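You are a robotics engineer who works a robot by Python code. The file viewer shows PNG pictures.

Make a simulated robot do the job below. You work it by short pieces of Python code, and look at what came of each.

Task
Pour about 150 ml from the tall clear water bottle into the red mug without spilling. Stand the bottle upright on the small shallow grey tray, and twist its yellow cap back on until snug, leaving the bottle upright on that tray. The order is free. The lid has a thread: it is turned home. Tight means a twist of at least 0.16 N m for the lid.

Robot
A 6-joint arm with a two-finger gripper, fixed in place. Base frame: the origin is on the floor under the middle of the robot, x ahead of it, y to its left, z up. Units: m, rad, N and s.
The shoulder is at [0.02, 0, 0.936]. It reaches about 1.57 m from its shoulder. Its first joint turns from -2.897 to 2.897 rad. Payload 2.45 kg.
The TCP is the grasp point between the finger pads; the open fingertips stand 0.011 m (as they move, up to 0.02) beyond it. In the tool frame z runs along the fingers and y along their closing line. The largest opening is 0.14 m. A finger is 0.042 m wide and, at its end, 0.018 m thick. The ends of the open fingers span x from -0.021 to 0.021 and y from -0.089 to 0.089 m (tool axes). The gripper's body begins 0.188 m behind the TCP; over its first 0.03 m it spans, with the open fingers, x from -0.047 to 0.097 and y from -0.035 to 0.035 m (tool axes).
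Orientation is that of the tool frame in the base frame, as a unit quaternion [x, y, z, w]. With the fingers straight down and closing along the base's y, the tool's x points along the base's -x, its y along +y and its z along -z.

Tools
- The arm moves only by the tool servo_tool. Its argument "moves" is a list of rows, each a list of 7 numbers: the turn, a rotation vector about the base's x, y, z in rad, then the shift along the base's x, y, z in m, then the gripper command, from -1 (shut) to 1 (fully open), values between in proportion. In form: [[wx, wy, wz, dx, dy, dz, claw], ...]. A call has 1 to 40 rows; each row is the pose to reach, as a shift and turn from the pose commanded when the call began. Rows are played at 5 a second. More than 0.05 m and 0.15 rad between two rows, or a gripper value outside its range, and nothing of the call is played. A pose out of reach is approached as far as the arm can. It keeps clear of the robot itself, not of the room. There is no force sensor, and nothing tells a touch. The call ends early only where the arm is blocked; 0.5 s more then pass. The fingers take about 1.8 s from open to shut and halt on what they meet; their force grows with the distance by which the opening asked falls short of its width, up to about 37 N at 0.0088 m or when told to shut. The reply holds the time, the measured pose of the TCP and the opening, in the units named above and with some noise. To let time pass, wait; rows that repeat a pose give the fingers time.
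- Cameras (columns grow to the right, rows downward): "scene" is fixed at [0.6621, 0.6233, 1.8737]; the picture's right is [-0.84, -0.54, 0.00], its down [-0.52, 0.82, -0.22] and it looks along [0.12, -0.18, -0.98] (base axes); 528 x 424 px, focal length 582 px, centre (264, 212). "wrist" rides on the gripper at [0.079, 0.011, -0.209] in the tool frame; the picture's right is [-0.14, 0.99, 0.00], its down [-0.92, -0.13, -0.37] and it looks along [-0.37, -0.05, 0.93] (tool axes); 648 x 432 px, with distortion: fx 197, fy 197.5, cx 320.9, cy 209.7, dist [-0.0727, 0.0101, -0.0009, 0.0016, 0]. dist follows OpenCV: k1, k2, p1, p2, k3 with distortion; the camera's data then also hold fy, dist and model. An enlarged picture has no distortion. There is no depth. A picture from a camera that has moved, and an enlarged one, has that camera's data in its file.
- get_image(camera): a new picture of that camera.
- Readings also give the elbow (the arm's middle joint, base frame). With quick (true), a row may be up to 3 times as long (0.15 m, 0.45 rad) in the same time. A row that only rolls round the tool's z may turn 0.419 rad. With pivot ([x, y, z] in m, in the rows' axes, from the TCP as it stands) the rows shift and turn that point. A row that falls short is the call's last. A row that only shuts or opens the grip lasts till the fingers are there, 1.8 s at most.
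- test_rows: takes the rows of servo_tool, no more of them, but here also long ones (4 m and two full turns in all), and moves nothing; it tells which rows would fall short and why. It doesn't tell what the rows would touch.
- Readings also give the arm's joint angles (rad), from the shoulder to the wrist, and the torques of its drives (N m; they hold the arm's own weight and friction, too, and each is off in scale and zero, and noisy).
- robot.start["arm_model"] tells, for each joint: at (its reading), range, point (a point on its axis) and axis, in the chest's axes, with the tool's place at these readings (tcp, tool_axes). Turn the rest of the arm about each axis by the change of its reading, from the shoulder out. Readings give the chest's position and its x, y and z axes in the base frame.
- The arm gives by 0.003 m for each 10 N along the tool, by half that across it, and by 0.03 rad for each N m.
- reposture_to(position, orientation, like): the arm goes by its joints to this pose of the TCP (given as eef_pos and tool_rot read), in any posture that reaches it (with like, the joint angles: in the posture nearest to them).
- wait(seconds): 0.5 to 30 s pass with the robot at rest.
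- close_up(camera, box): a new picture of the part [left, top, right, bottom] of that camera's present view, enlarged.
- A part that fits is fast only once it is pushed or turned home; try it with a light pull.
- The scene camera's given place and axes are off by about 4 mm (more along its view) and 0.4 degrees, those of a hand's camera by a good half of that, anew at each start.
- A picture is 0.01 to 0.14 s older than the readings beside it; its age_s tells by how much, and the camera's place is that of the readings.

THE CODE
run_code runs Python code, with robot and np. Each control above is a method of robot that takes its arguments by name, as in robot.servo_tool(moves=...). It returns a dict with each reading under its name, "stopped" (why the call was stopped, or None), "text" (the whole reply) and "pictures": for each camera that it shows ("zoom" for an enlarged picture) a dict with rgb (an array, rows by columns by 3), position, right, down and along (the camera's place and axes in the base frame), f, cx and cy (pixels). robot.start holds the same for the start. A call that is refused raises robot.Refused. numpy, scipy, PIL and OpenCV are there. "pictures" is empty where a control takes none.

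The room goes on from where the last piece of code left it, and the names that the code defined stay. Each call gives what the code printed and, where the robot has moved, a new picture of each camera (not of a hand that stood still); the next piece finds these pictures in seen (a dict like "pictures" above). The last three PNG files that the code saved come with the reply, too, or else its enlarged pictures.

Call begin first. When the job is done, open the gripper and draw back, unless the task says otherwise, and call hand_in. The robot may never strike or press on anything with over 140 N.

Request:
begin()

```text
The code runs in /workdir/runs/start0.
time: 0.0
eef_pos: [0.6143, 0.1584, 1.1081]
tool_rot: [0.001, 1.0, 0.0, 0.0]
width: 0.1399
joint angles: [-0.26, 0.075, 0.0, 1.958, 0.0, 1.108, 0.26]
joint torques: [-5.35, -33.67, 0.63, -19.64, -0.22, -0.31, -0.39]
elbow: [0.1197, 0.0291, 1.6315]
chest position: [0.0008, 0.0002, 0.9365]
chest axes: [[1.0, 0.0, -0.0001], [0.0, 1.0, 0.0], [0.0001, 0.0, 1.0]]
at 0 s; pictures: scene, wrist
```

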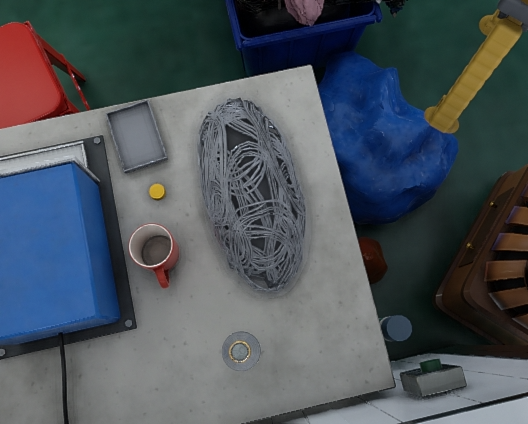

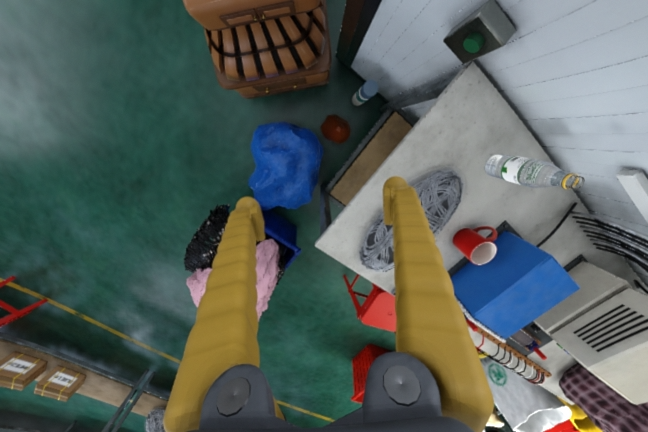

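```python
import json
for k,v in robot.start.items():
    if k=='pictures':
        for c,p in v.items(): print(c,{a:(b if a!='rgb' else b.shape) for a,b in p.items()})
    else: print(k,v)
r=robot.close_up(camera='scene',box=[90,80,230,220])
r=robot.close_up(camera='scene',box=[110,210,290,390])
r=robot.close_up(camera='wrist',box=[430,110,630,290])
print(r['text'])
```

```text
stopped None
text time: 0.0
eef_pos: [0.6143, 0.1584, 1.1081]
tool_rot: [0.001, 1.0, 0.0, 0.0]
width: 0.1399
joint angles: [-0.26, 0.075, 0.0, 1.958, 0.0, 1.108, 0.26]
joint torques: [-5.35, -33.67, 0.63, -19.64, -0.22, -0.31, -0.39]
elbow: [0.1197, 0.0291, 1.6315]
chest position: [0.0008, 0.0002, 0.9365]
chest axes: [[1.0, 0.0, -0.0001], [0.0, 1.0, 0.0], [0.0001, 0.0, 1.0]]
time 0.0
eef_pos [0.6143, 0.1584, 1.1081]
tool_rot [0.001, 1.0, 0.0, 0.0]
width 0.1399
joint angles [-0.26, 0.075, 0.0, 1.958, 0.0, 1.108, 0.26]
joint torques [-5.35, -33.67, 0.63, -19.64, -0.22, -0.31, -0.39]
elbow [0.1197, 0.0291, 1.6315]
chest position [0.0008, 0.0002, 0.9365]
chest axes [[1.0, 0.0, -0.0001], [0.0, 1.0, 0.0], [0.0001, 0.0, 1.0]]
scene {'position': array([0.6621, 0.6233, 1.8737]), 'right': array([-0.8437, -0.5368,  0.    ]), 'down': array([-0.5241,  0.8238, -0.2159]), 'along': array([ 0.1159, -0.1822, -0.9764]), 'f': 582.5, 'cx': 264.0, 'cy': 212.0, 'age_s': 0.077, 'rgb': (424, 528, 3)}
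wrist {'position': array([0.5355, 0.1667, 1.3172]), 'right': array([1.373e-01, 9.905e-01, 8.000e-04]), 'down': array([ 0.9218, -0.1281,  0.366 ]), 'along': array([ 0.3626, -0.0495, -0.9306]), 'f': 197.0, 'cx': 320.9, 'cy': 209.7, 'fy': 197.5, 'dist': array([-0.0727,  0.0101, -0.0009,  0.0016,  0.    ]), 'model': 'radial', 'age_s': 0.024, 'rgb': (432, 648, 3)}
arm_model {'at': [-0.25988, 0.07575, 0.0, 1.95808, 0.0, 1.10776, 0.25988], 'range': [[-2.86234, 2.86234], [-1.46608, 2.05949], [0.0, 0.0], [0.03491, 2.56563], [-2.86234, 2.86234], [-2.00713, 2.00713], [-3.00197, 3.00197]], 'point': [[0.02, 0.0, -0.2169], [0.0199, 0.0, 0.0003], [0.0353, 0.004, 0.2097], [0.1175, 0.0259, 0.6946], [0.2904, 0.0719, 0.659], [0.6138, 0.1579, 0.492], [0.6138, 0.1579, 0.422]], 'axis': [[0.0001, 0.0, -1.0], [-0.257, 0.9664, 0.0], [0.0, 0.0, 0.0], [-0.257, 0.9664, 0.0], [0.8647, 0.2299, -0.4466], [-0.257, 0.9664, 0.0], [0.0001, 0.0, -1.0]], 'slides': [False, False, False, False, False, False, False], 'tcp': [0.6138, 0.1579, 0.172], 'tool_axes': [[-1.0, 0.0, -0.0001], [0.0, 1.0, 0.0], [0.0001, 0.0, -1.0]]}
2.13 times; it has an f, cx and cy of its own
at 0 s; pictures: 002_zoom.png, 003_zoom.png, 004_zoom.png
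```

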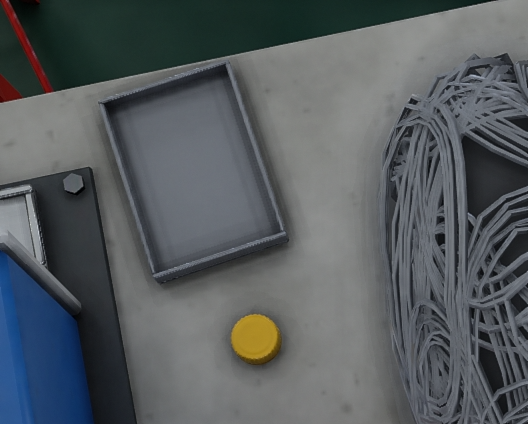

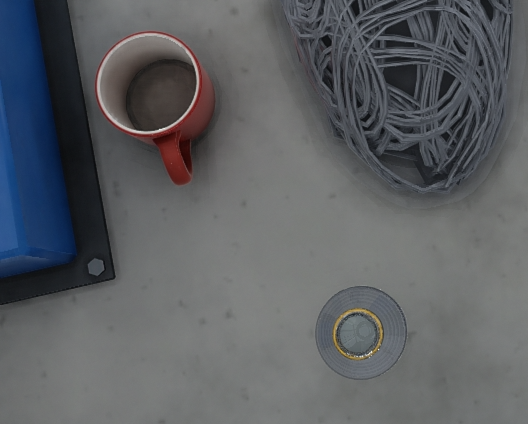

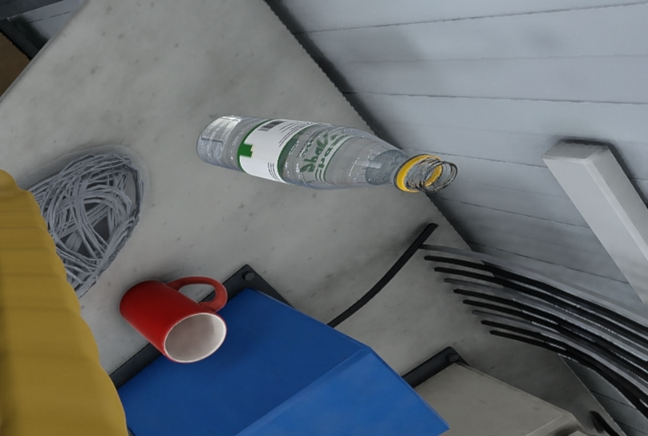

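```python
import cv2
from scipy.spatial.transform import Rotation as Rot
from PIL import Image, ImageDraw
np.set_printoptions(precision=4,suppress=True,linewidth=150)
def axes(p): return np.array([p['right'],p['down'],p['along']],float)
def KK(p): return np.array([[p['f'],0,p['cx']],[0,p.get('fy',p['f']),p['cy']],[0,0,1.]])
def ray(p,u,v):
    if 'dist' in p and p['dist'] is not None:
        x=cv2.undistortPointsIter(np.array([[[u,v]]],float),KK(p),np.array(p['dist'],float),None,None,(3,100,1e-9))[0,0]
    else: x=[(u-p['cx'])/p['f'],(v-p['cy'])/p.get('fy',p['f'])]
    d=np.array([x[0],x[1],1])@axes(p); return np.array(p['position'],float),d/np.linalg.norm(d)
def proj(p,P):
    P=np.atleast_2d(np.array(P,float)); c=(P-p['position'])@axes(p).T
    d=np.array(p['dist'],float) if p.get('dist') is not None else np.zeros(5)
    uv=cv2.projectPoints(c,np.zeros(3),np.zeros(3),KK(p),d)[0][:,0]
    return uv if len(uv)>1 else uv[0]
def onz(p,u,v,z):
    o,d=ray(p,u,v); return o+d*(z-o[2])/d[2]
def tri(obs):
    A=np.zeros((3,3));b=np.zeros(3);rs=[ray(*o) for o in obs]
    for o,d in rs:
        M=np.eye(3)-np.outer(d,d);A+=M;b+=M@o
    P=np.linalg.solve(A,b)
    return P,np.array([np.linalg.norm(np.cross(P-o,d)) for o,d in rs])
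S0=robot.start['pictures']['scene'];W0=robot.start['pictures']['wrist']
ZW=r['pictures']['zoom']
print({a:b for a,b in ZW.items() if a!='rgb'})
print('table corner',tri([(S0,311,65.5),(W0,315,245)]))
print('table corner2',tri([(S0,395,388),(W0,473,61)]))
print('mug rim',tri([(S0,151,244.5),(ZW,195,337)]))
print('bottle mouth',tri([(S0,239.5,351.5),(ZW,444,176)]))
print('bolt',tri([(S0,128,323.5),(ZW,248,276)]))
```

```text
{'position': array([0.5355, 0.1667, 1.3172]), 'right': array([0.1373, 0.9905, 0.0008]), 'down': array([ 0.9218, -0.1281,  0.366 ]), 'along': array([ 0.3626, -0.0495, -0.9306]), 'f': 419.0, 'cx': -169.2, 'cy': 239.9, 'age_s': 0.024}
table corner (array([0.8794, 0.0985, 0.7518]), array([0.0019, 0.0019]))
table corner2 (array([0.4129, 0.5656, 0.7605]), array([0.0011, 0.0011]))
mug rim (array([0.9171, 0.5917, 0.857 ]), array([0.0028, 0.0028]))
bottle mouth (array([0.6831, 0.6566, 0.9769]), array([0.0016, 0.0016]))
bolt (array([0.8918, 0.7336, 0.7667]), array([0.0016, 0.0016]))
at 0 s; pictures: none, as the robot has not moved
```

```python
for n,(u,v,z) in dict(t1=(108,113,.775),t2=(147.5,100,.775),t3=(167,158,.775),t4=(124,172,.775),cap=(156.5,191.5,.77),bottle=(241,351,.80),mugbottom=(156,250,.76),handle=(165,285,.83),cord_t=(235,97,.78),cord_b=(270,295,.78),cord_l=(200,180,.78),cord_r=(307,220,.78),plate1=(102,135,.765),plate2=(137,327,.765),blue1=(76,161,.9),blue2=(92,312,.9)).items():
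    print(n,onz(S0,u,v,z))
im=Image.fromarray(W0['rgb']).resize((1296,864),Image.LANCZOS);im.save('w.png')
im=Image.fromarray(S0['rgb']).resize((1056,848),Image.LANCZOS);im.save('s.png')
```

```text
t1 [1.1659 0.4147 0.775 ]
t2 [1.115  0.3492 0.775 ]
t3 [1.0125 0.4289 0.775 ]
t4 [1.0673 0.4979 0.775 ]
cap [0.9925 0.4956 0.77  ]
bottle [0.6873 0.6605 0.8   ]
mugbottom [0.9299 0.5908 0.76  ]
handle [0.8635 0.6361 0.83  ]
cord_t [0.9682 0.2507 0.78  ]
cord_b [0.6974 0.5469 0.78  ]
cord_l [0.9313 0.4323 0.78  ]
cord_r [0.7139 0.3882 0.78  ]
plate1 [1.1532 0.4574 0.765 ]
plate2 [0.8758 0.7294 0.765 ]
blue1 [1.1035 0.5409 0.9   ]
blue2 [0.9264 0.7364 0.9   ]
at 0 s; pictures: w.png, s.png
```

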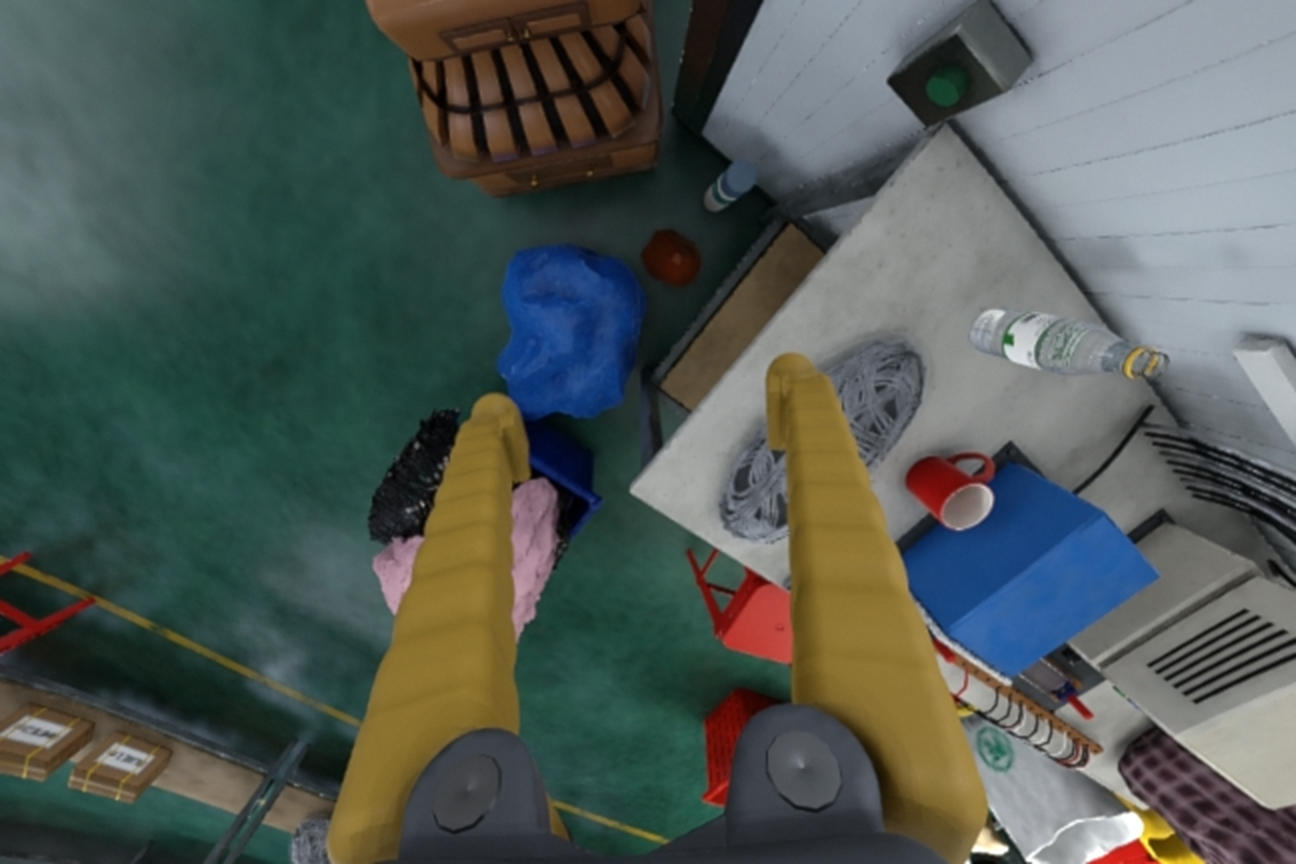

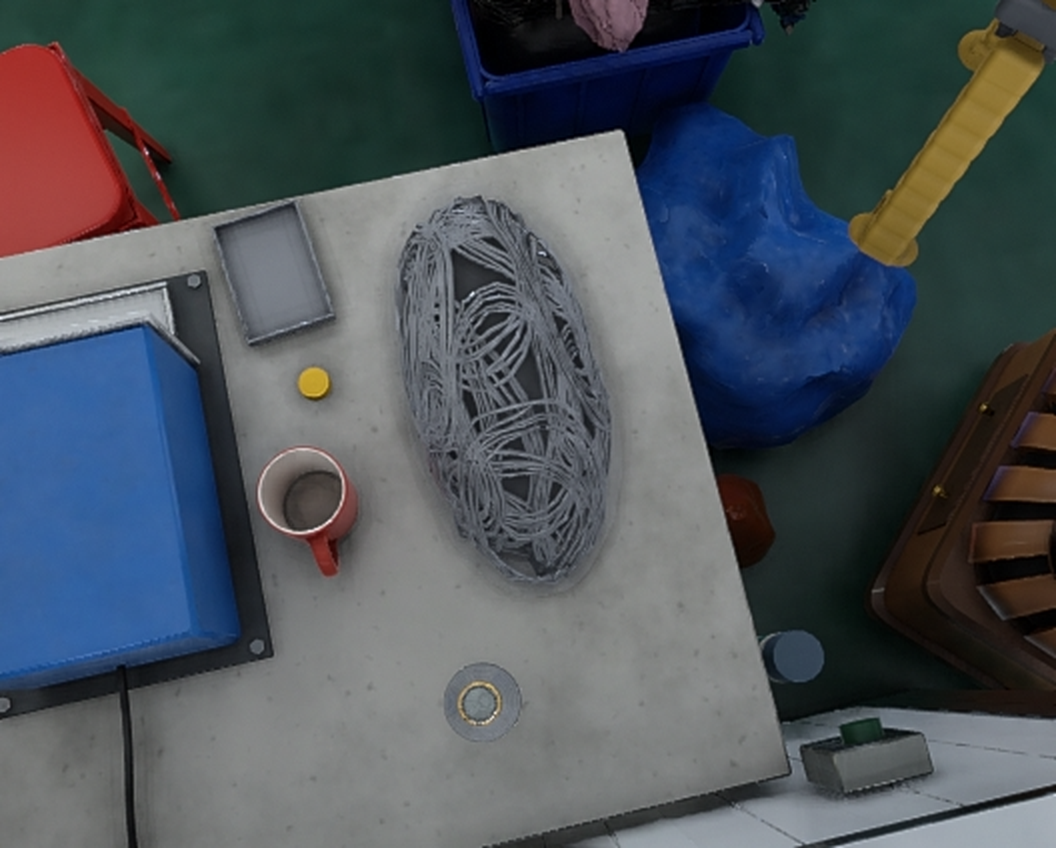

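```python
U=np.array([1,1,0])/2**.5;V=np.array([1,-1,0])/2**.5;Z=np.array([0,0,1.])
def uv(P): P=np.array(P);return np.array([P@U,P@V,P[2]])
for n,a,b in [('button',(430,366),(473.5,43.5)),('boxcorner',(464,366),(444.5,40)),('boxc2',(400.5,373),(463,62)),('blue',(92,312),(551,255)),('blue2',(76,161),(504,338)),('wallpipe',(395,388),(473,61))]:
    P,e=tri([(S0,*a),(W0,*b)]);print(n,P,uv(P),e)
print('wall floor corner',onz(W0,351,67,0),uv(onz(W0,351,67,0)))
print(uv(onz(S0,245,423,.757)),uv(onz(S0,395,388,.757)),uv(onz(S0,311,65.5,.757)),uv(onz(S0,0,128,.757)))
am=robot.start['arm_model'];CH=np.array([0.0008,0.0002,0.9365])
JI=[0,1,3,4,5,6]
def fk(q,pts=False):
    R=np.eye(3);t=np.zeros(3);out=[]
    for i in JI:
        a=np.array(am['axis'][i]);a=a/np.linalg.norm(a);p=np.array(am['point'][i])
        out.append((R@p+t+CH,R@a))
        Ri=Rot.from_rotvec(a*(q[i]-am['at'][i])).as_matrix()
        t=t+R@(p-Ri@p);R=R@Ri
    P=R@np.array(am['tcp'])+t+CH;M=R@np.array(am['tool_axes']).T
    return (P,M,out) if pts else (P,M)
from scipy.optimize import least_squares
def ik(P,M,q0):
    q0=np.array(q0,float)
    def f(x):
        q=q0.copy();q[JI]=x;p,m=fk(q)
        return np.r_[p-P,0.3*Rot.from_matrix(m@M.T).as_rotvec()]
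    s=least_squares(f,q0[JI]);q=q0.copy();q[JI]=s.x;return q,np.linalg.norm(s.fun)
def side(az,pitch=0,roll=0):
    az,pitch,roll=np.radians([az,pitch,roll])
    z=np.array([np.cos(az)*np.cos(pitch),np.sin(az)*np.cos(pitch),-np.sin(pitch)])
    x=Z-z*z[2];x/=np.linalg.norm(x);M=np.array([x,np.cross(z,x),z]).T
    return M@Rot.from_rotvec([0,0,roll]).as_matrix()
for name,P,az in [('grasp',[.686,.659,.87],70),('grasp',[.686,.659,.87],60),('pour',[1.0,.52,.92],45),('pour',[.85,.67,.92],45),('tray',[1.09,.423,.88],45),('tray',[1.09,.423,.88],30)]:
    for pitch in (0,15):
        for q0 in ([-.6,.6,0,2,1,-1,2.5],[-.6,.6,0,2,-2.3,1,0]):
            q,e=ik(np.array(P),side(az,pitch),q0);print(name,az,pitch,q,round(e,4))
```

```text
button [0.3984 0.506  0.8415] [ 0.6395 -0.0761  0.8415] [0.0009 0.0009]
boxcorner [0.3554 0.4698 0.8005] [ 0.5835 -0.081   0.8005] [0.0169 0.0169]
boxc2 [0.4159 0.5372 0.7637] [ 0.6739 -0.0858  0.7637] [0.0033 0.0033]
blue [0.9157 0.7379 0.914 ] [1.1692 0.1257 0.914 ] [0.0074 0.0074]
blue2 [1.0497 0.5507 1.0198] [1.1316 0.3528 1.0198] [0.0005 0.0005]
wallpipe [0.4129 0.5656 0.7605] [ 0.6919 -0.108   0.7605] [0.0011 0.0011]
wall floor corner [0.1998 0.3884 0.    ] [ 0.4159 -0.1334  0.    ]
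[ 0.9743 -0.1074  0.757 ] [ 0.6919 -0.1076  0.757 ] [0.6922 0.5518 0.757 ] [1.3401 0.555  0.757 ]
grasp 70 0 [-0.5723  0.7725  0.      2.2033 -0.656  -1.4389  3.2425] 0.0
grasp 70 0 [-0.5724  0.7725  0.      2.2032 -3.7975  1.4389  0.101 ] 0.0
grasp 70 15 [-0.5822  0.651   0.      2.1925 -0.7143 -1.0758  3.3421] 0.0
grasp 70 15 [-0.5823  0.651   0.      2.1925 -3.8558  1.0758  0.2006] 0.0
grasp 60 0 [-0.647   0.7621  0.      2.2566 -0.403  -1.4576  3.1897] 0.0
grasp 60 0 [-0.647   0.7621  0.      2.2565 -3.5444  1.4576  0.0482] 0.0
grasp 60 15 [-0.6536  0.6355  0.      2.2438 -0.4364 -1.0687  3.2553] 0.0
grasp 60 15 [-0.6536  0.6356  0.      2.2437 -3.5779  1.0687  0.1138] 0.0
pour 45 0 [-0.3717  0.7872  0.      1.9131 -0.452  -1.169   3.3292] 0.0
pour 45 0 [-0.3717  0.7872  0.      1.913  -3.5936  1.1689  0.1877] 0.0
pour 45 15 [-0.377   0.6955  0.      1.8865 -0.5585 -0.8093  3.4371] 0.0
pour 45 15 [-0.3771  0.6955  0.      1.8864 -3.7001  0.8093  0.2956] 0.0
pour 45 0 [-0.6342  0.7462  0.      2.0368 -0.1613 -1.2164  3.198 ] 0.0
pour 45 0 [-0.6343  0.7462  0.      2.0367 -3.3028  1.2164  0.0565] 0.0
pour 45 15 [-0.6364  0.6462  0.      2.0094 -0.1957 -0.8297  3.2358] 0.0
pour 45 15 [-0.6364  0.6462  0.      2.0093 -3.3372  0.8297  0.0942] 0.0
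tray 45 0 [-0.229   0.8792  0.      1.7842 -0.6111 -1.1693  3.4088] 0.0
tray 45 0 [-0.2291  0.8792  0.      1.7841 -3.7526  1.1692  0.2673] 0.0
tray 45 15 [-0.2356  0.7906  0.      1.7666 -0.7479 -0.8362  3.5406] 0.0
tray 45 15 [-0.2357  0.7906  0.      1.7666 -3.8894  0.8362  0.399 ] 0.0
tray 30 0 [-0.3203  0.8563  0.      1.8525 -0.2233 -1.1474  3.2346] 0.0
tray 30 0 [-0.3204  0.8563  0.      1.8525 -3.3648  1.1474  0.0931] 0.0
tray 30 15 [-0.3229  0.7649  0.      1.8325 -0.2775 -0.7792  3.289 ] 0.0
tray 30 15 [-0.323   0.7649  0.      1.8325 -3.4191  0.7791  0.1474] 0.0
at 0 s; pictures: none, as the robot has not moved
```

```python
class St: pass
st=St();st.P=np.array([0.6143,0.1584,1.1081]);st.M=np.array([[-1,0,0],[0,1,0],[0,0,-1.]]);st.claw=1.0;st.last=None
def pose(r): return np.array(r['eef_pos']),Rot.from_quat(r['tool_rot']).as_matrix()
def show(r):
    P,M=pose(r)
    print('t',r['time'],'P',P,'dP mm',np.round((P-st.P)*1e3,1),'dR',np.round(Rot.from_matrix(M@st.M.T).as_rotvec(),4),'w',r['width'],'stopped',r['stopped']);print('   q',r['joint angles'],'tq',r['joint torques'])
def play(poses,claws=None,quiet=False):
    if claws is None: claws=[st.claw]*len(poses)
    for i in range(0,len(poses),40):
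        ps=poses[i:i+40];cs=claws[i:i+40]
        rows=[[*map(float,Rot.from_matrix(M@st.M.T).as_rotvec()),*map(float,P-st.P),float(c)] for (P,M),c in zip(ps,cs)]
        r=robot.servo_tool(moves=rows);st.last=r;st.claw=cs[-1]
        if r['stopped']:
            print('STOPPED',r['text']);st.P,st.M=pose(r);raise RuntimeError('stopped')
        st.P,st.M=np.array(ps[-1][0]),np.array(ps[-1][1])
    if not quiet: show(r)
    return r
def path(P,M,v=0.12,w=0.4,P0=None,M0=None,nmin=2):
    P0=st.P if P0 is None else P0;M0=st.M if M0 is None else M0
    P=np.array(P,float);rv=Rot.from_matrix(M@M0.T).as_rotvec()
    n=max(nmin,int(np.ceil(5*max(np.linalg.norm(P-P0)/v,np.linalg.norm(rv)/w))))
    s=(1-np.cos(np.pi*np.arange(1,n+1)/n))/2
    return [(P0+a*(P-P0),Rot.from_rotvec(a*rv).as_matrix()@M0) for a in s]
def goto(P=None,M=None,v=0.12,w=0.4,quiet=False):
    return play(path(st.P if P is None else P,st.M if M is None else M,v,w),quiet=quiet)
def test(poses):
    rows=[[*map(float,Rot.from_matrix(M@st.M.T).as_rotvec()),*map(float,P-st.P),float(st.claw)] for (P,M) in poses]
    print(robot.test_rows(moves=rows)['text'])
def grip(w=None,c=None,n=1,quiet=False):
    if c is None: c=2*w/0.14-1
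    return play([(st.P,st.M)]*n,[c]*n,quiet)
def down(az):
    a=np.radians(az);x=-np.array([np.cos(a),np.sin(a),0]);z=-Z
    return np.array([x,np.cross(z,x),z]).T
def pic(c): return robot.get_image(camera=c)['pictures'][c]
def zoom(c,box): return robot.close_up(camera=c,box=[int(round(b)) for b in box])['pictures']['zoom']
def save(p,name,s=1,pts=None):
    im=Image.fromarray(p['rgb'])
    if s!=1: im=im.resize((int(im.width*s),int(im.height*s)),Image.BICUBIC)
    if pts is not None:
        d=ImageDraw.Draw(im)
        for u,v in np.atleast_2d(proj(p,pts)):
            x,y=(u+.5)*s-.5,(v+.5)*s-.5;d.ellipse([x-1,y-1,x+1,y+1],fill=(0,255,0))
    im.save(name)
r=goto([0.86,0.44,1.12],down(30))
```

```text
t 3.5 P [0.8596 0.439  1.1199] dP mm [-0.4 -1.  -0.1] dR [-0.0049  0.0028  0.0003] w 0.1399 stopped None
   q [-0.483, 0.541, 0.0, 1.248, -0.003, 1.358, -0.038] tq [-4.63, -72.03, 1.26, -20.53, -0.03, -0.43, -0.35]
at 4 s; pictures: scene, wrist
```

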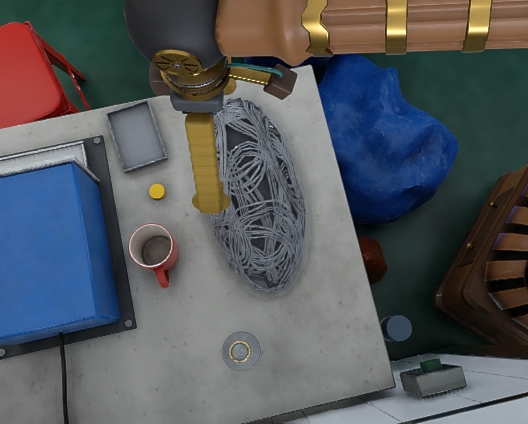

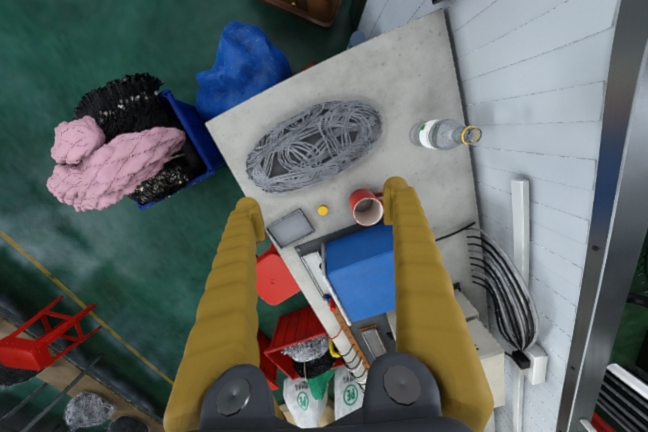

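```python
W1=seen['wrist'];S1=seen['scene']
A1=zoom('wrist',[260,170,410,270]);save(A1,'a.png',2)
A2=zoom('wrist',[392,98,500,170]);save(A2,'b.png',2)
A3=zoom('scene',[110,215,198,286]);save(A3,'c.png',2)
```

```text
at 4 s; pictures: a.png, b.png, c.png
```

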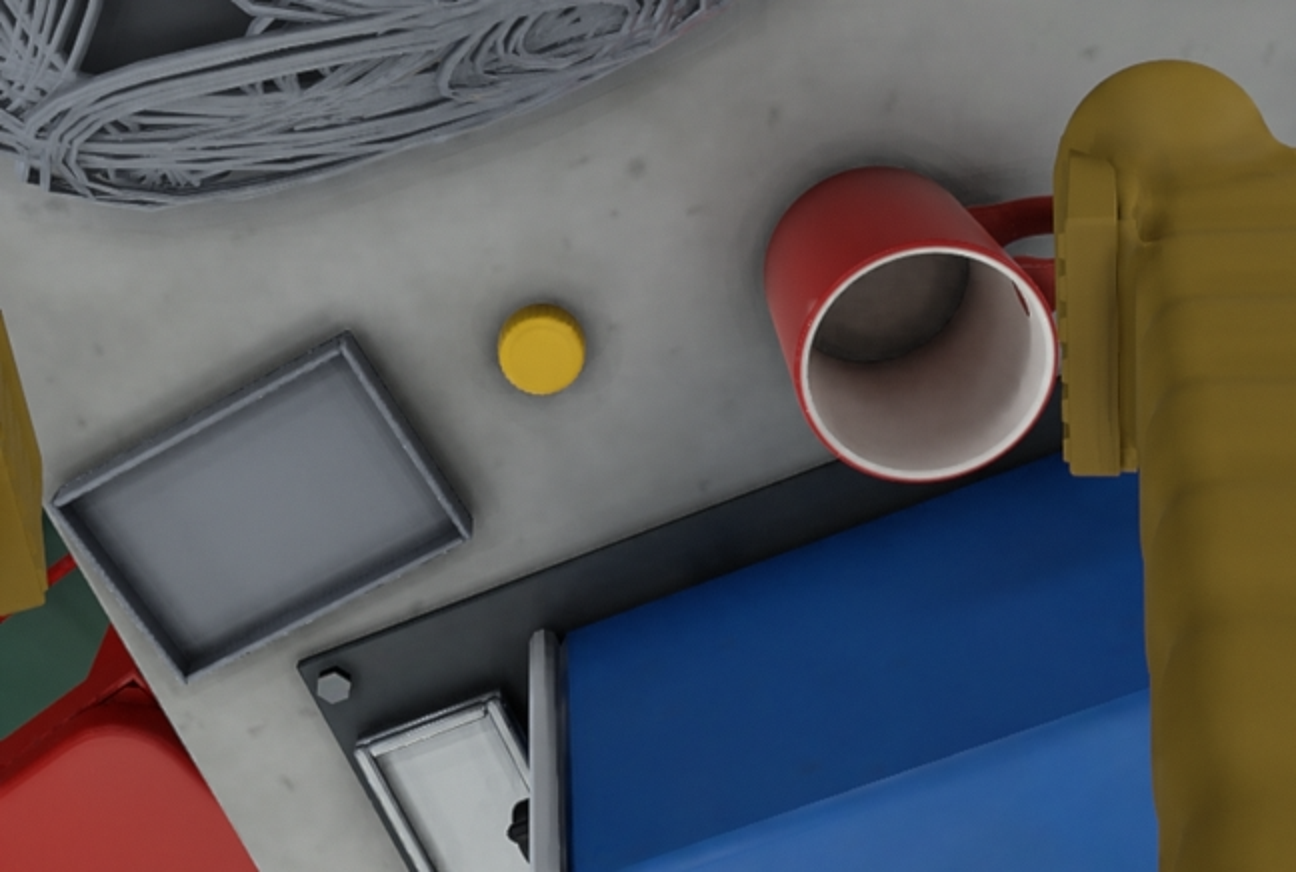

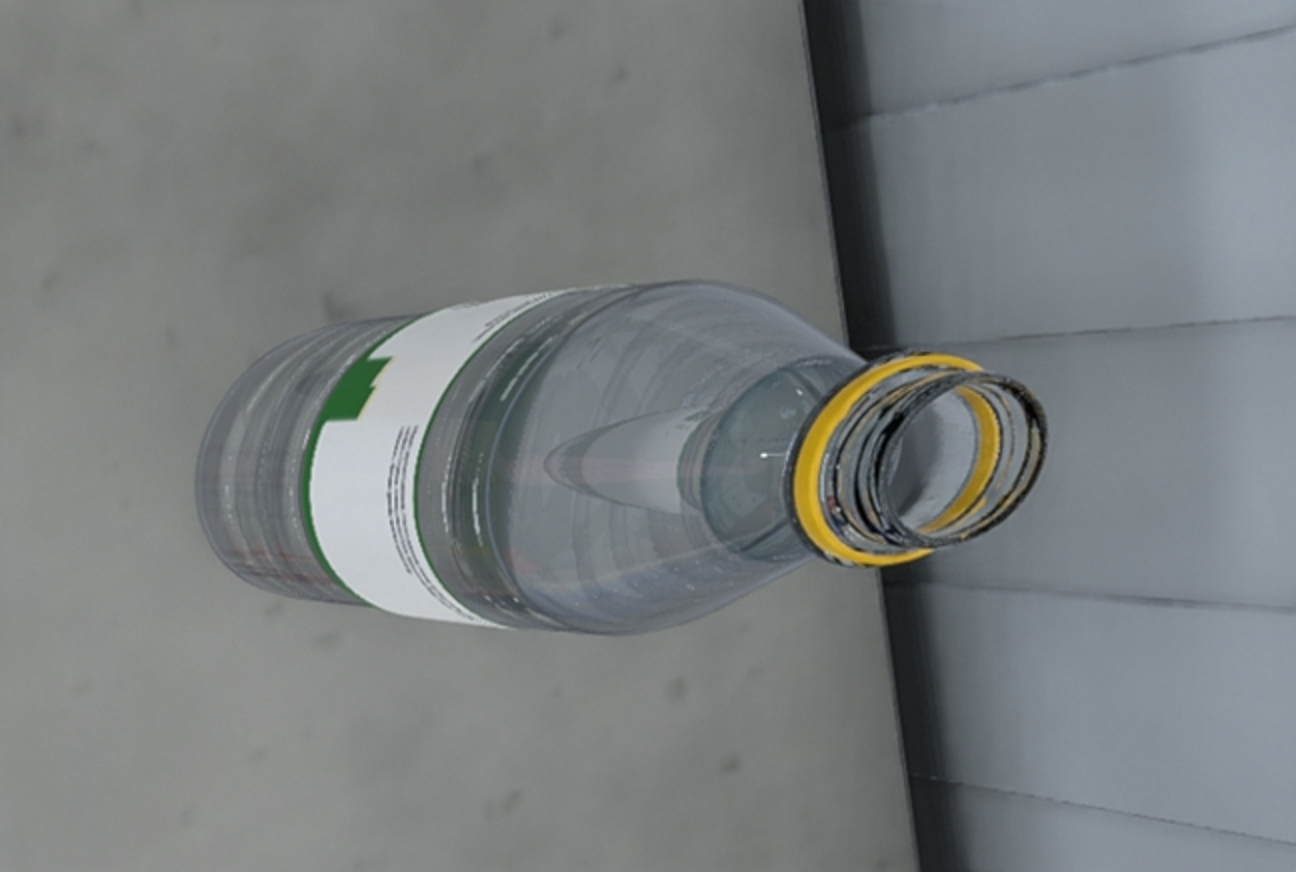

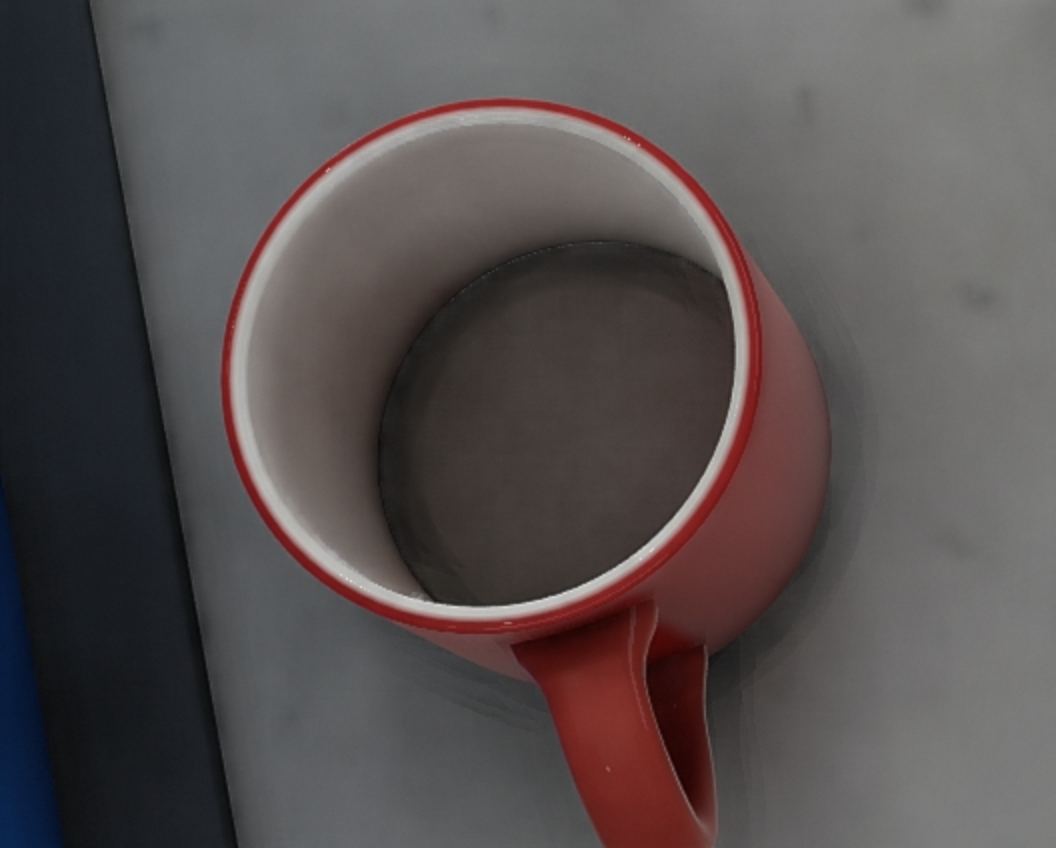

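```python
def circ(c,r,n=72,ax=Z):
    ax=np.array(ax,float)/np.linalg.norm(ax);e1=np.cross([0,1,0],ax);e1/=np.linalg.norm(e1);e2=np.cross(ax,e1)
    t=np.linspace(0,2*np.pi,n,endpoint=False);return np.array(c)+r*(np.outer(np.cos(t),e1)+np.outer(np.sin(t),e2))
def h(pts,s=2): return (np.array(pts,float)+.5)/s-.5
def fitc(obs,x0,fix={}):
    free=[i for i in range(4) if i not in fix];x0=np.array(x0,float)
    for i in fix:x0[i]=fix[i]
    def f(y):
        x=x0.copy();x[free]=y
        return np.array([np.linalg.norm(onz(p,u,v,x[2])[:2]-x[:2])-x[3] for p,pts in obs for u,v in pts])
    s=least_squares(f,x0[free]);x=x0.copy();x[free]=s.x;return x,np.std(s.fun)
rimS=h([(505,98),(222,372),(495,635),(762,360),(325,168),(680,170),(300,558),(680,556)])
rimW=h([(935,241),(797,375),(915,484),(1058,352),(840,285),(1022,270),(830,448),(1020,444)])
print('rim outer',fitc([(A3,rimS),(A1,rimW)],[.92,.59,.857,.04]))
inS=h([(505,123),(246,372),(485,606),(735,360),(335,190),(670,196),(320,548),(660,535)])
inW=h([(935,254),(809,372),(915,471),(1046,352)])
print('rim inner',fitc([(A3,inS),(A1,inW)],[.92,.59,.857,.04]))
bS=h([(600,240),(720,278),(500,265),(420,335),(378,450),(395,545),(428,597)])
bW=h([(969,265),(955,310),(920,347),(870,361),(815,349)])
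print('bottom',fitc([(A3,bS),(A1,bW)],[.92,.59,.77,.035]))
print('bottom S only',fitc([(A3,bS)],[.92,.59,.77,.035],{2:.765}),fitc([(A1,bW)],[.92,.59,.77,.035],{2:.765}))
print('mouth',fitc([(A2,h([(985,372),(1047,430),(930,548),(870,480),(910,400),(1015,505)])),(ZW,[(444,161),(458,170),(440,191),(428,183)])],[.68,.65,.98,.013]))
A4=zoom('scene',[197,316,285,387]);save(A4,'a.png',2)
A5=zoom('scene',[100,95,230,205]);save(A5,'b.png',2)
```

```text
rim outer (array([0.9183, 0.5919, 0.8601, 0.0395]), np.float64(0.0006221531351700295))
rim inner (array([0.9188, 0.5919, 0.8582, 0.0359]), np.float64(0.00037807926338041727))
bottom (array([0.9194, 0.592 , 0.7696, 0.0342]), np.float64(0.00021668462699605162))
bottom S only (array([0.9201, 0.5919, 0.765 , 0.0345]), np.float64(7.741893574386692e-05)) (array([0.9206, 0.5934, 0.765 , 0.0346]), np.float64(0.00022815093961616384))
mouth (array([0.6846, 0.659 , 0.9736, 0.0128]), np.float64(0.001895270663734698))
at 4 s; pictures: a.png, b.png
```

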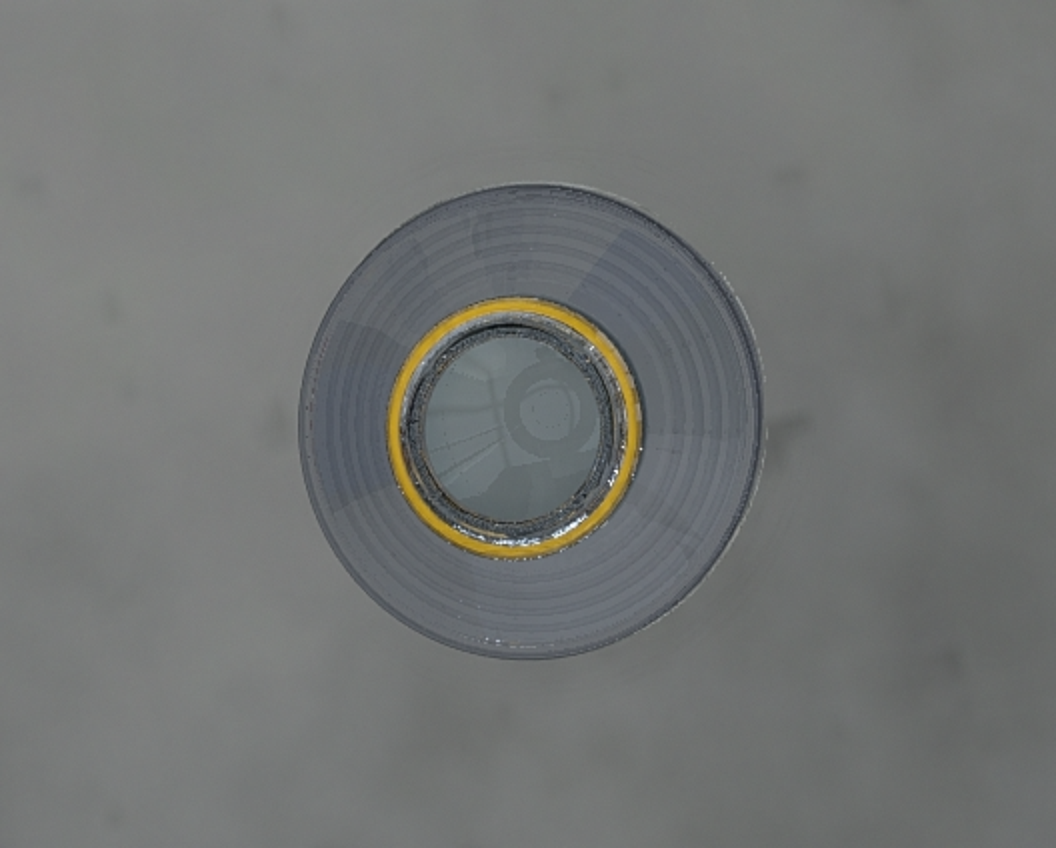

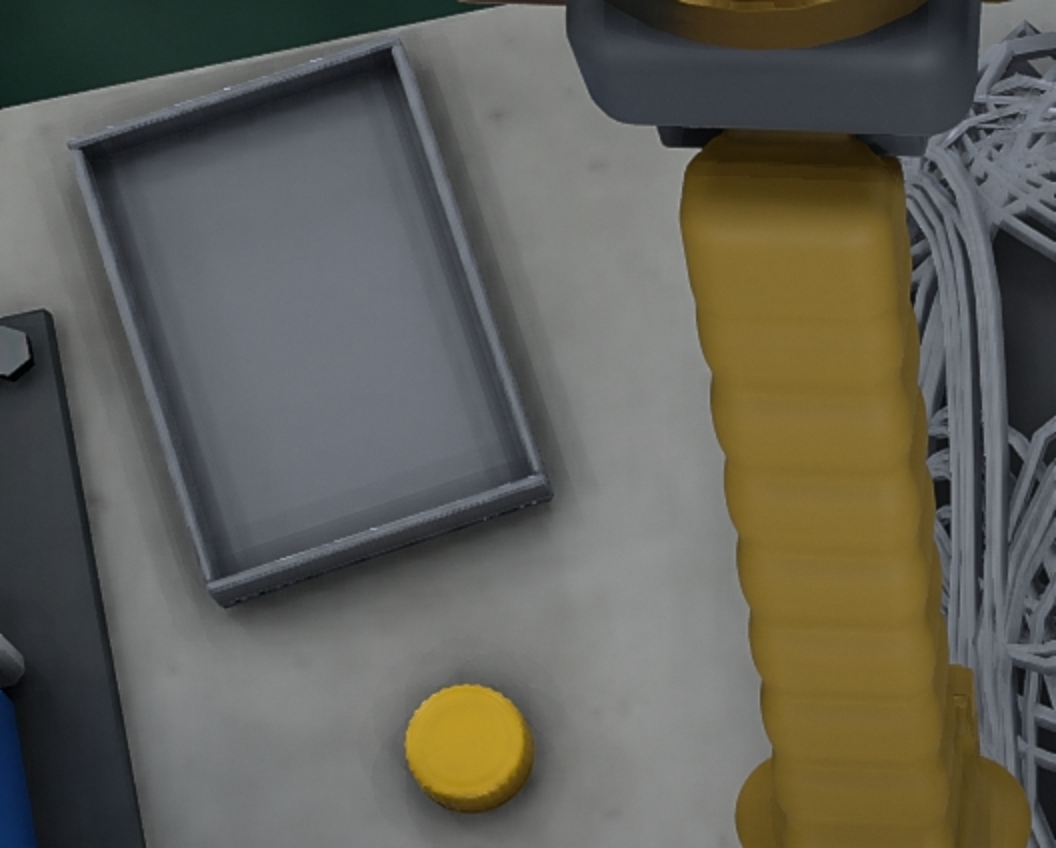

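```python
def repost(P,M,like):
    r=robot.reposture_to(position=[float(x) for x in P],orientation=[float(x) for x in Rot.from_matrix(M).as_quat()],like=[float(x) for x in like])
    st.last=r
    if r['stopped']: print(r['text']);st.P,st.M=pose(r)
    else: st.P,st.M=np.array(P,float),M
    show(r);return r
P=np.array([0.72,0.40,1.12]);M=side(70,15)
q,e=ik(P,M,[-.4,.4,0,2,2.3,1,0.3]);print(q,e)
r=repost(P,M,q)
```

```text
[-0.1823  0.254   0.      2.2129  1.8296  1.0382  0.6755] 8.772219243761405e-12
t 7.6 P [0.7204 0.4001 1.1192] dP mm [ 0.4  0.1 -0.8] dR [0.0017 0.0027 0.0021] w 0.1399 stopped None
   q [-0.182, 0.255, 0.0, 2.21, 1.827, 1.04, 0.682] tq [-5.4, -43.86, 1.03, -15.03, 0.63, 0.82, -0.44]
at 8 s; pictures: scene, wrist
```

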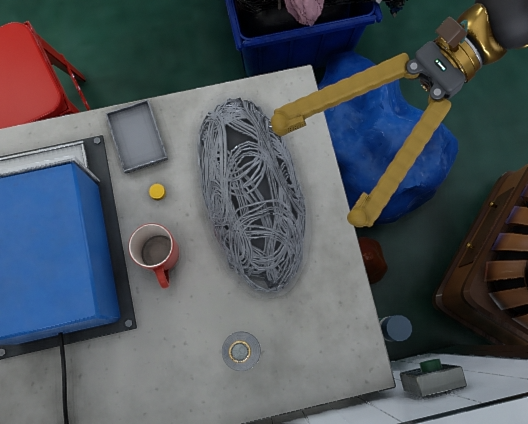

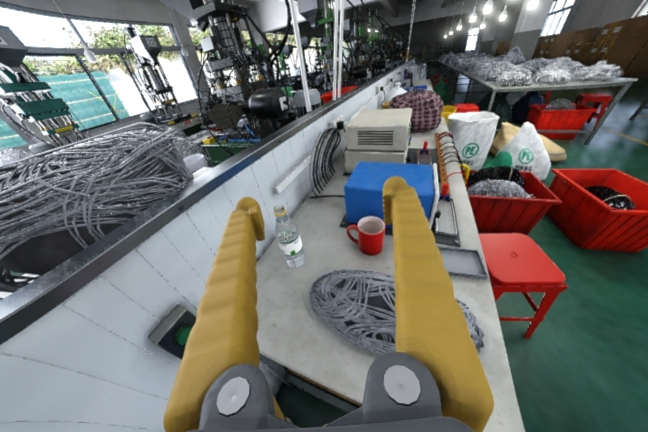

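```python
W2=seen['wrist']
B1=zoom('wrist',[255,150,495,310]);save(B1,'a.png',2)
B2=zoom('scene',[270,20,470,240]);save(B2,'b.png',2)
```

```text
at 8 s; pictures: a.png, b.png
```

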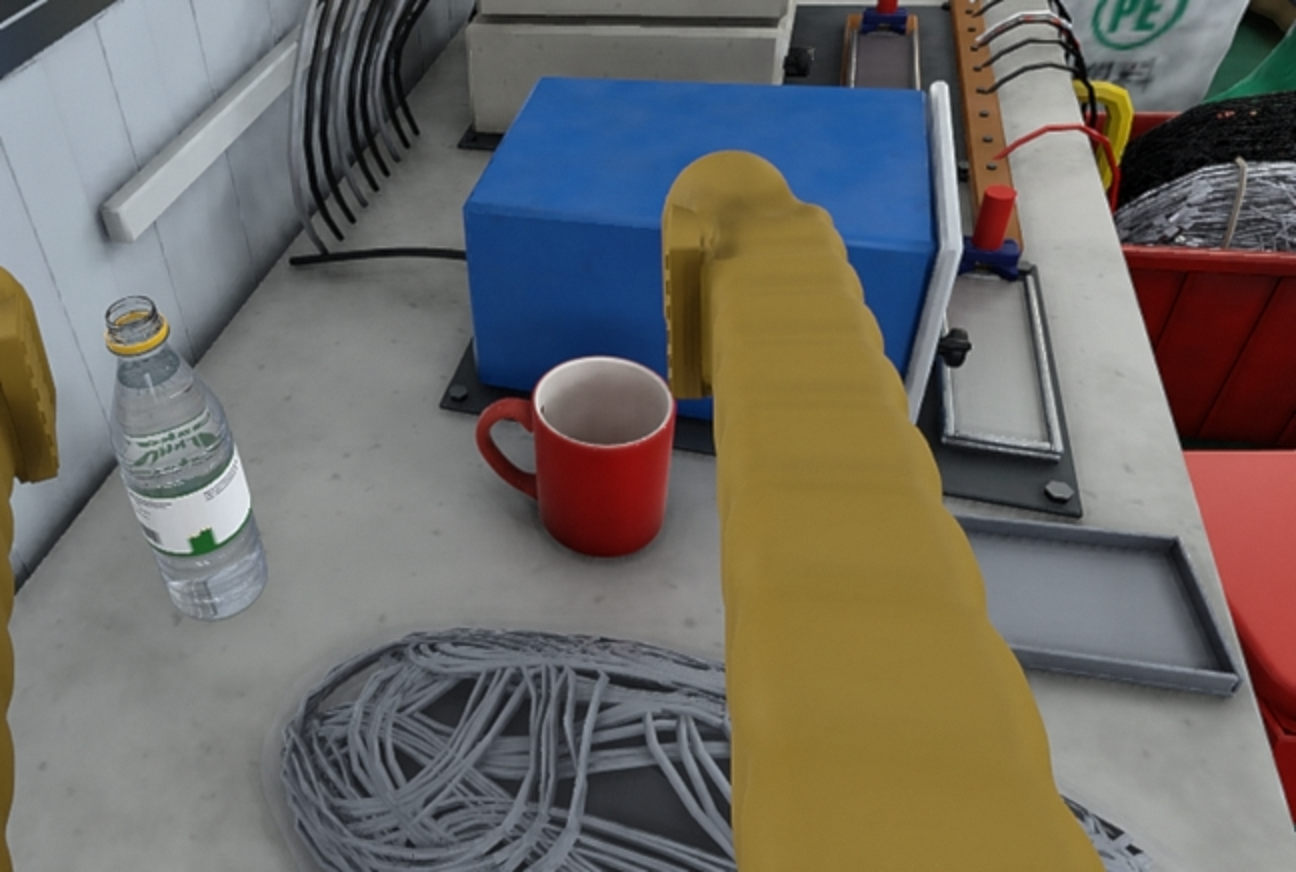

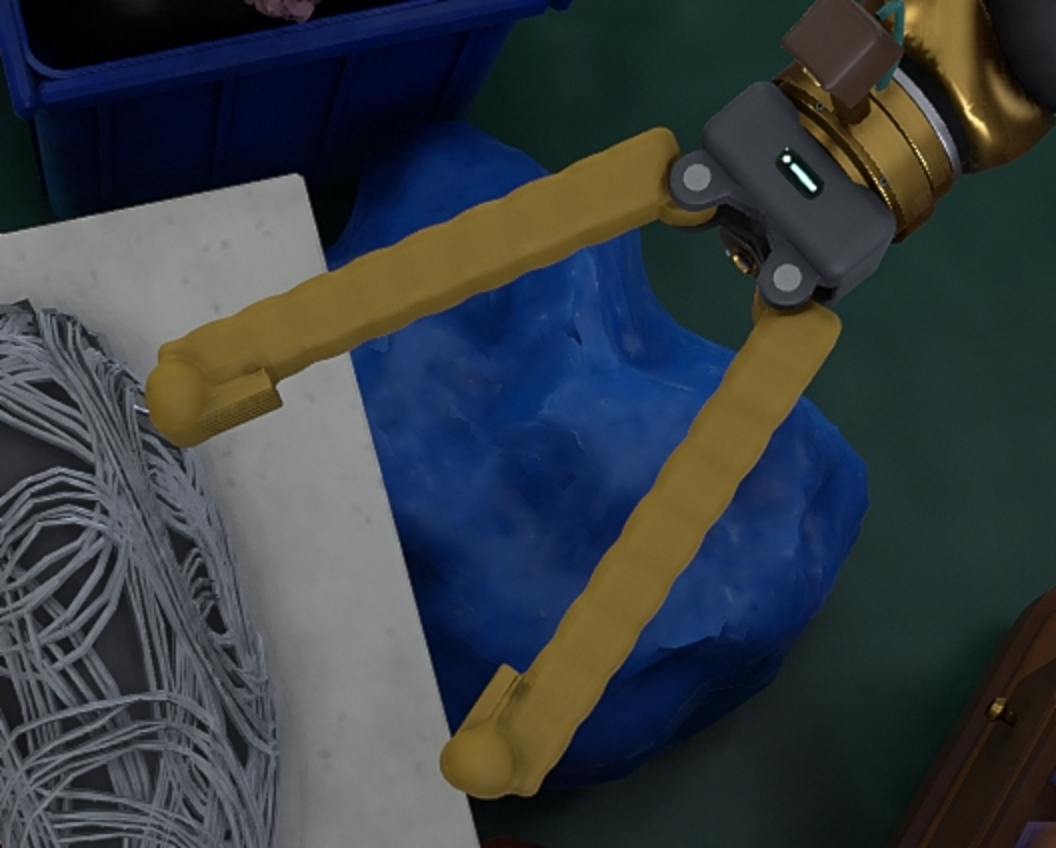

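```python
for n,a,b in [('blue FL',(S0,92,312),(B1,*h((466,208)))),('blue FR',(S0,76,161),(B1,*h((935,250)))),('bolt',(S0,128,323.5),(B1,*h((457,392)))),('bolt2',(A1,*h((333,685))),(B1,*h((1058,489)))),
   ('tray c',(A1,*h((50,503))),(B1,*h((1240,680)))),('tray d',(A1,*h((187,682))),(B1,*h((1178,538)))),('tray c',(A5,*h((398,38))),(B1,*h((1240,680)))),('tray d',(A5,*h((70,145))),(B1,*h((1178,538)))),
   ('tray a',(A5,*h((547,477))),(A1,*h((347,331)))),('tray b',(A5,*h((208,588))),(A1,*h((472,538)))),('cap',(A5,*h((466,742))),(A1,*h((541,355)))),('mouth',(A4,*h((510,426))),(B1,*h((131,313))))]:
    P,e=tri([a,b]);print(n,P,uv(P),e)
Bxy=np.array([0.685,0.658,0])
d70=np.array([np.cos(np.radians(70)),np.sin(np.radians(70)),0])
P=Bxy-0.12*d70+[0,0,0.90]
test([(P+[0,0,.1],side(70,5)),(P,side(70,0))])
goto(P+[0,0,.1],side(70,5));r=goto(P,side(70,0),v=0.08)
```

```text
blue FL [0.9179 0.736  0.9145] [1.1695 0.1287 0.9145] [0.0045 0.0045]
blue FR [1.0944 0.5424 0.9209] [1.1574 0.3903 0.9209] [0.0003 0.0003]
bolt [0.8933 0.7329 0.7669] [1.1499 0.1134 0.7669] [0.0001 0.0001]
bolt2 [1.1509 0.4722 0.7719] [1.1477 0.4799 0.7719] [0.0011 0.0011]
tray c [1.1147 0.3485 0.7742] [1.0346 0.5418 0.7742] [0.001 0.001]
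tray d [1.1714 0.4188 0.7721] [1.1245 0.5322 0.7721] [0.0017 0.0017]
tray c [1.1146 0.348  0.7749] [1.0342 0.5421 0.7749] [0.0004 0.0004]
tray d [1.1705 0.4178 0.7738] [1.1231 0.5323 0.7738] [0.0009 0.0009]
tray a [1.0112 0.4272 0.7734] [1.0171 0.413  0.7734] [0.0025 0.0025]
tray b [1.0669 0.498  0.7792] [1.1066 0.4023 0.7792] [0.0008 0.0008]
cap [0.9909 0.4952 0.7745] [1.0508 0.3505 0.7745] [0.0001 0.0001]
mouth [0.6859 0.6566 0.971 ] [0.9492 0.0207 0.971 ] [0.0011 0.0011]
every row is in reach
t 9.8 P [0.6428 0.5462 0.9993] dP mm [-1.2  1.  -0.7] dR [-0.0028  0.0022 -0.0042] w 0.1399 stopped None
   q [-0.449, 0.468, 0.0, 2.368, 2.328, 1.265, 0.222] tq [-4.5, -52.93, 1.23, -9.06, 0.2, 1.17, -0.39]
t 11.7 P [0.6437 0.5463 0.9004] dP mm [-0.3  1.1  0.4] dR [-0.0008  0.0012  0.0022] w 0.1399 stopped None
   q [-0.443, 0.691, 0.0, 2.381, 2.363, 1.52, 0.051] tq [-4.49, -62.4, 0.78, -3.55, -0.05, 1.25, -0.41]
at 12 s; pictures: scene, wrist
```

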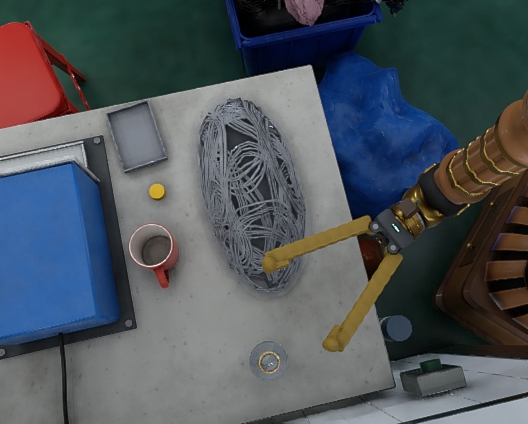

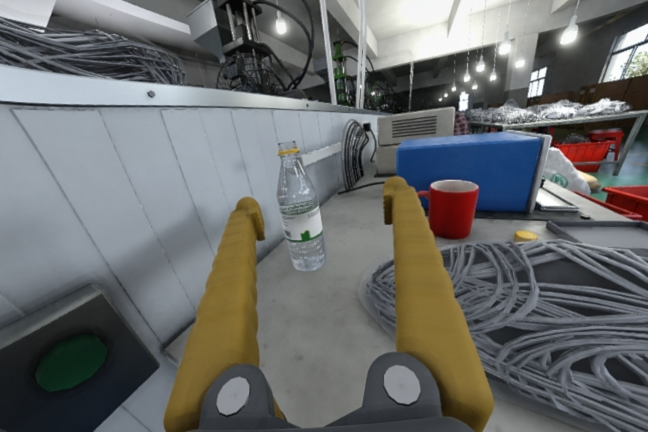

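```python
W3=seen['wrist'];S3=seen['scene']
C0=zoom('scene',[225,325,313,396])
robot.wait(seconds=2)
C1=zoom('scene',[225,325,313,396]);save(C1,'a.png',2)
print(np.abs(C0['rgb'].astype(float)-C1['rgb']).mean())
C2=zoom('wrist',[200,135,410,275]);save(C2,'b.png',2)
print(onz(S3,269,362,.973),onz(S0,239.5,351.5,.973))
```

```text
0.8066931103487708
[0.6391 0.6454 0.973 ] [0.6848 0.6563 0.973 ]
at 15 s; pictures: scene, wrist, a.png, b.png
```

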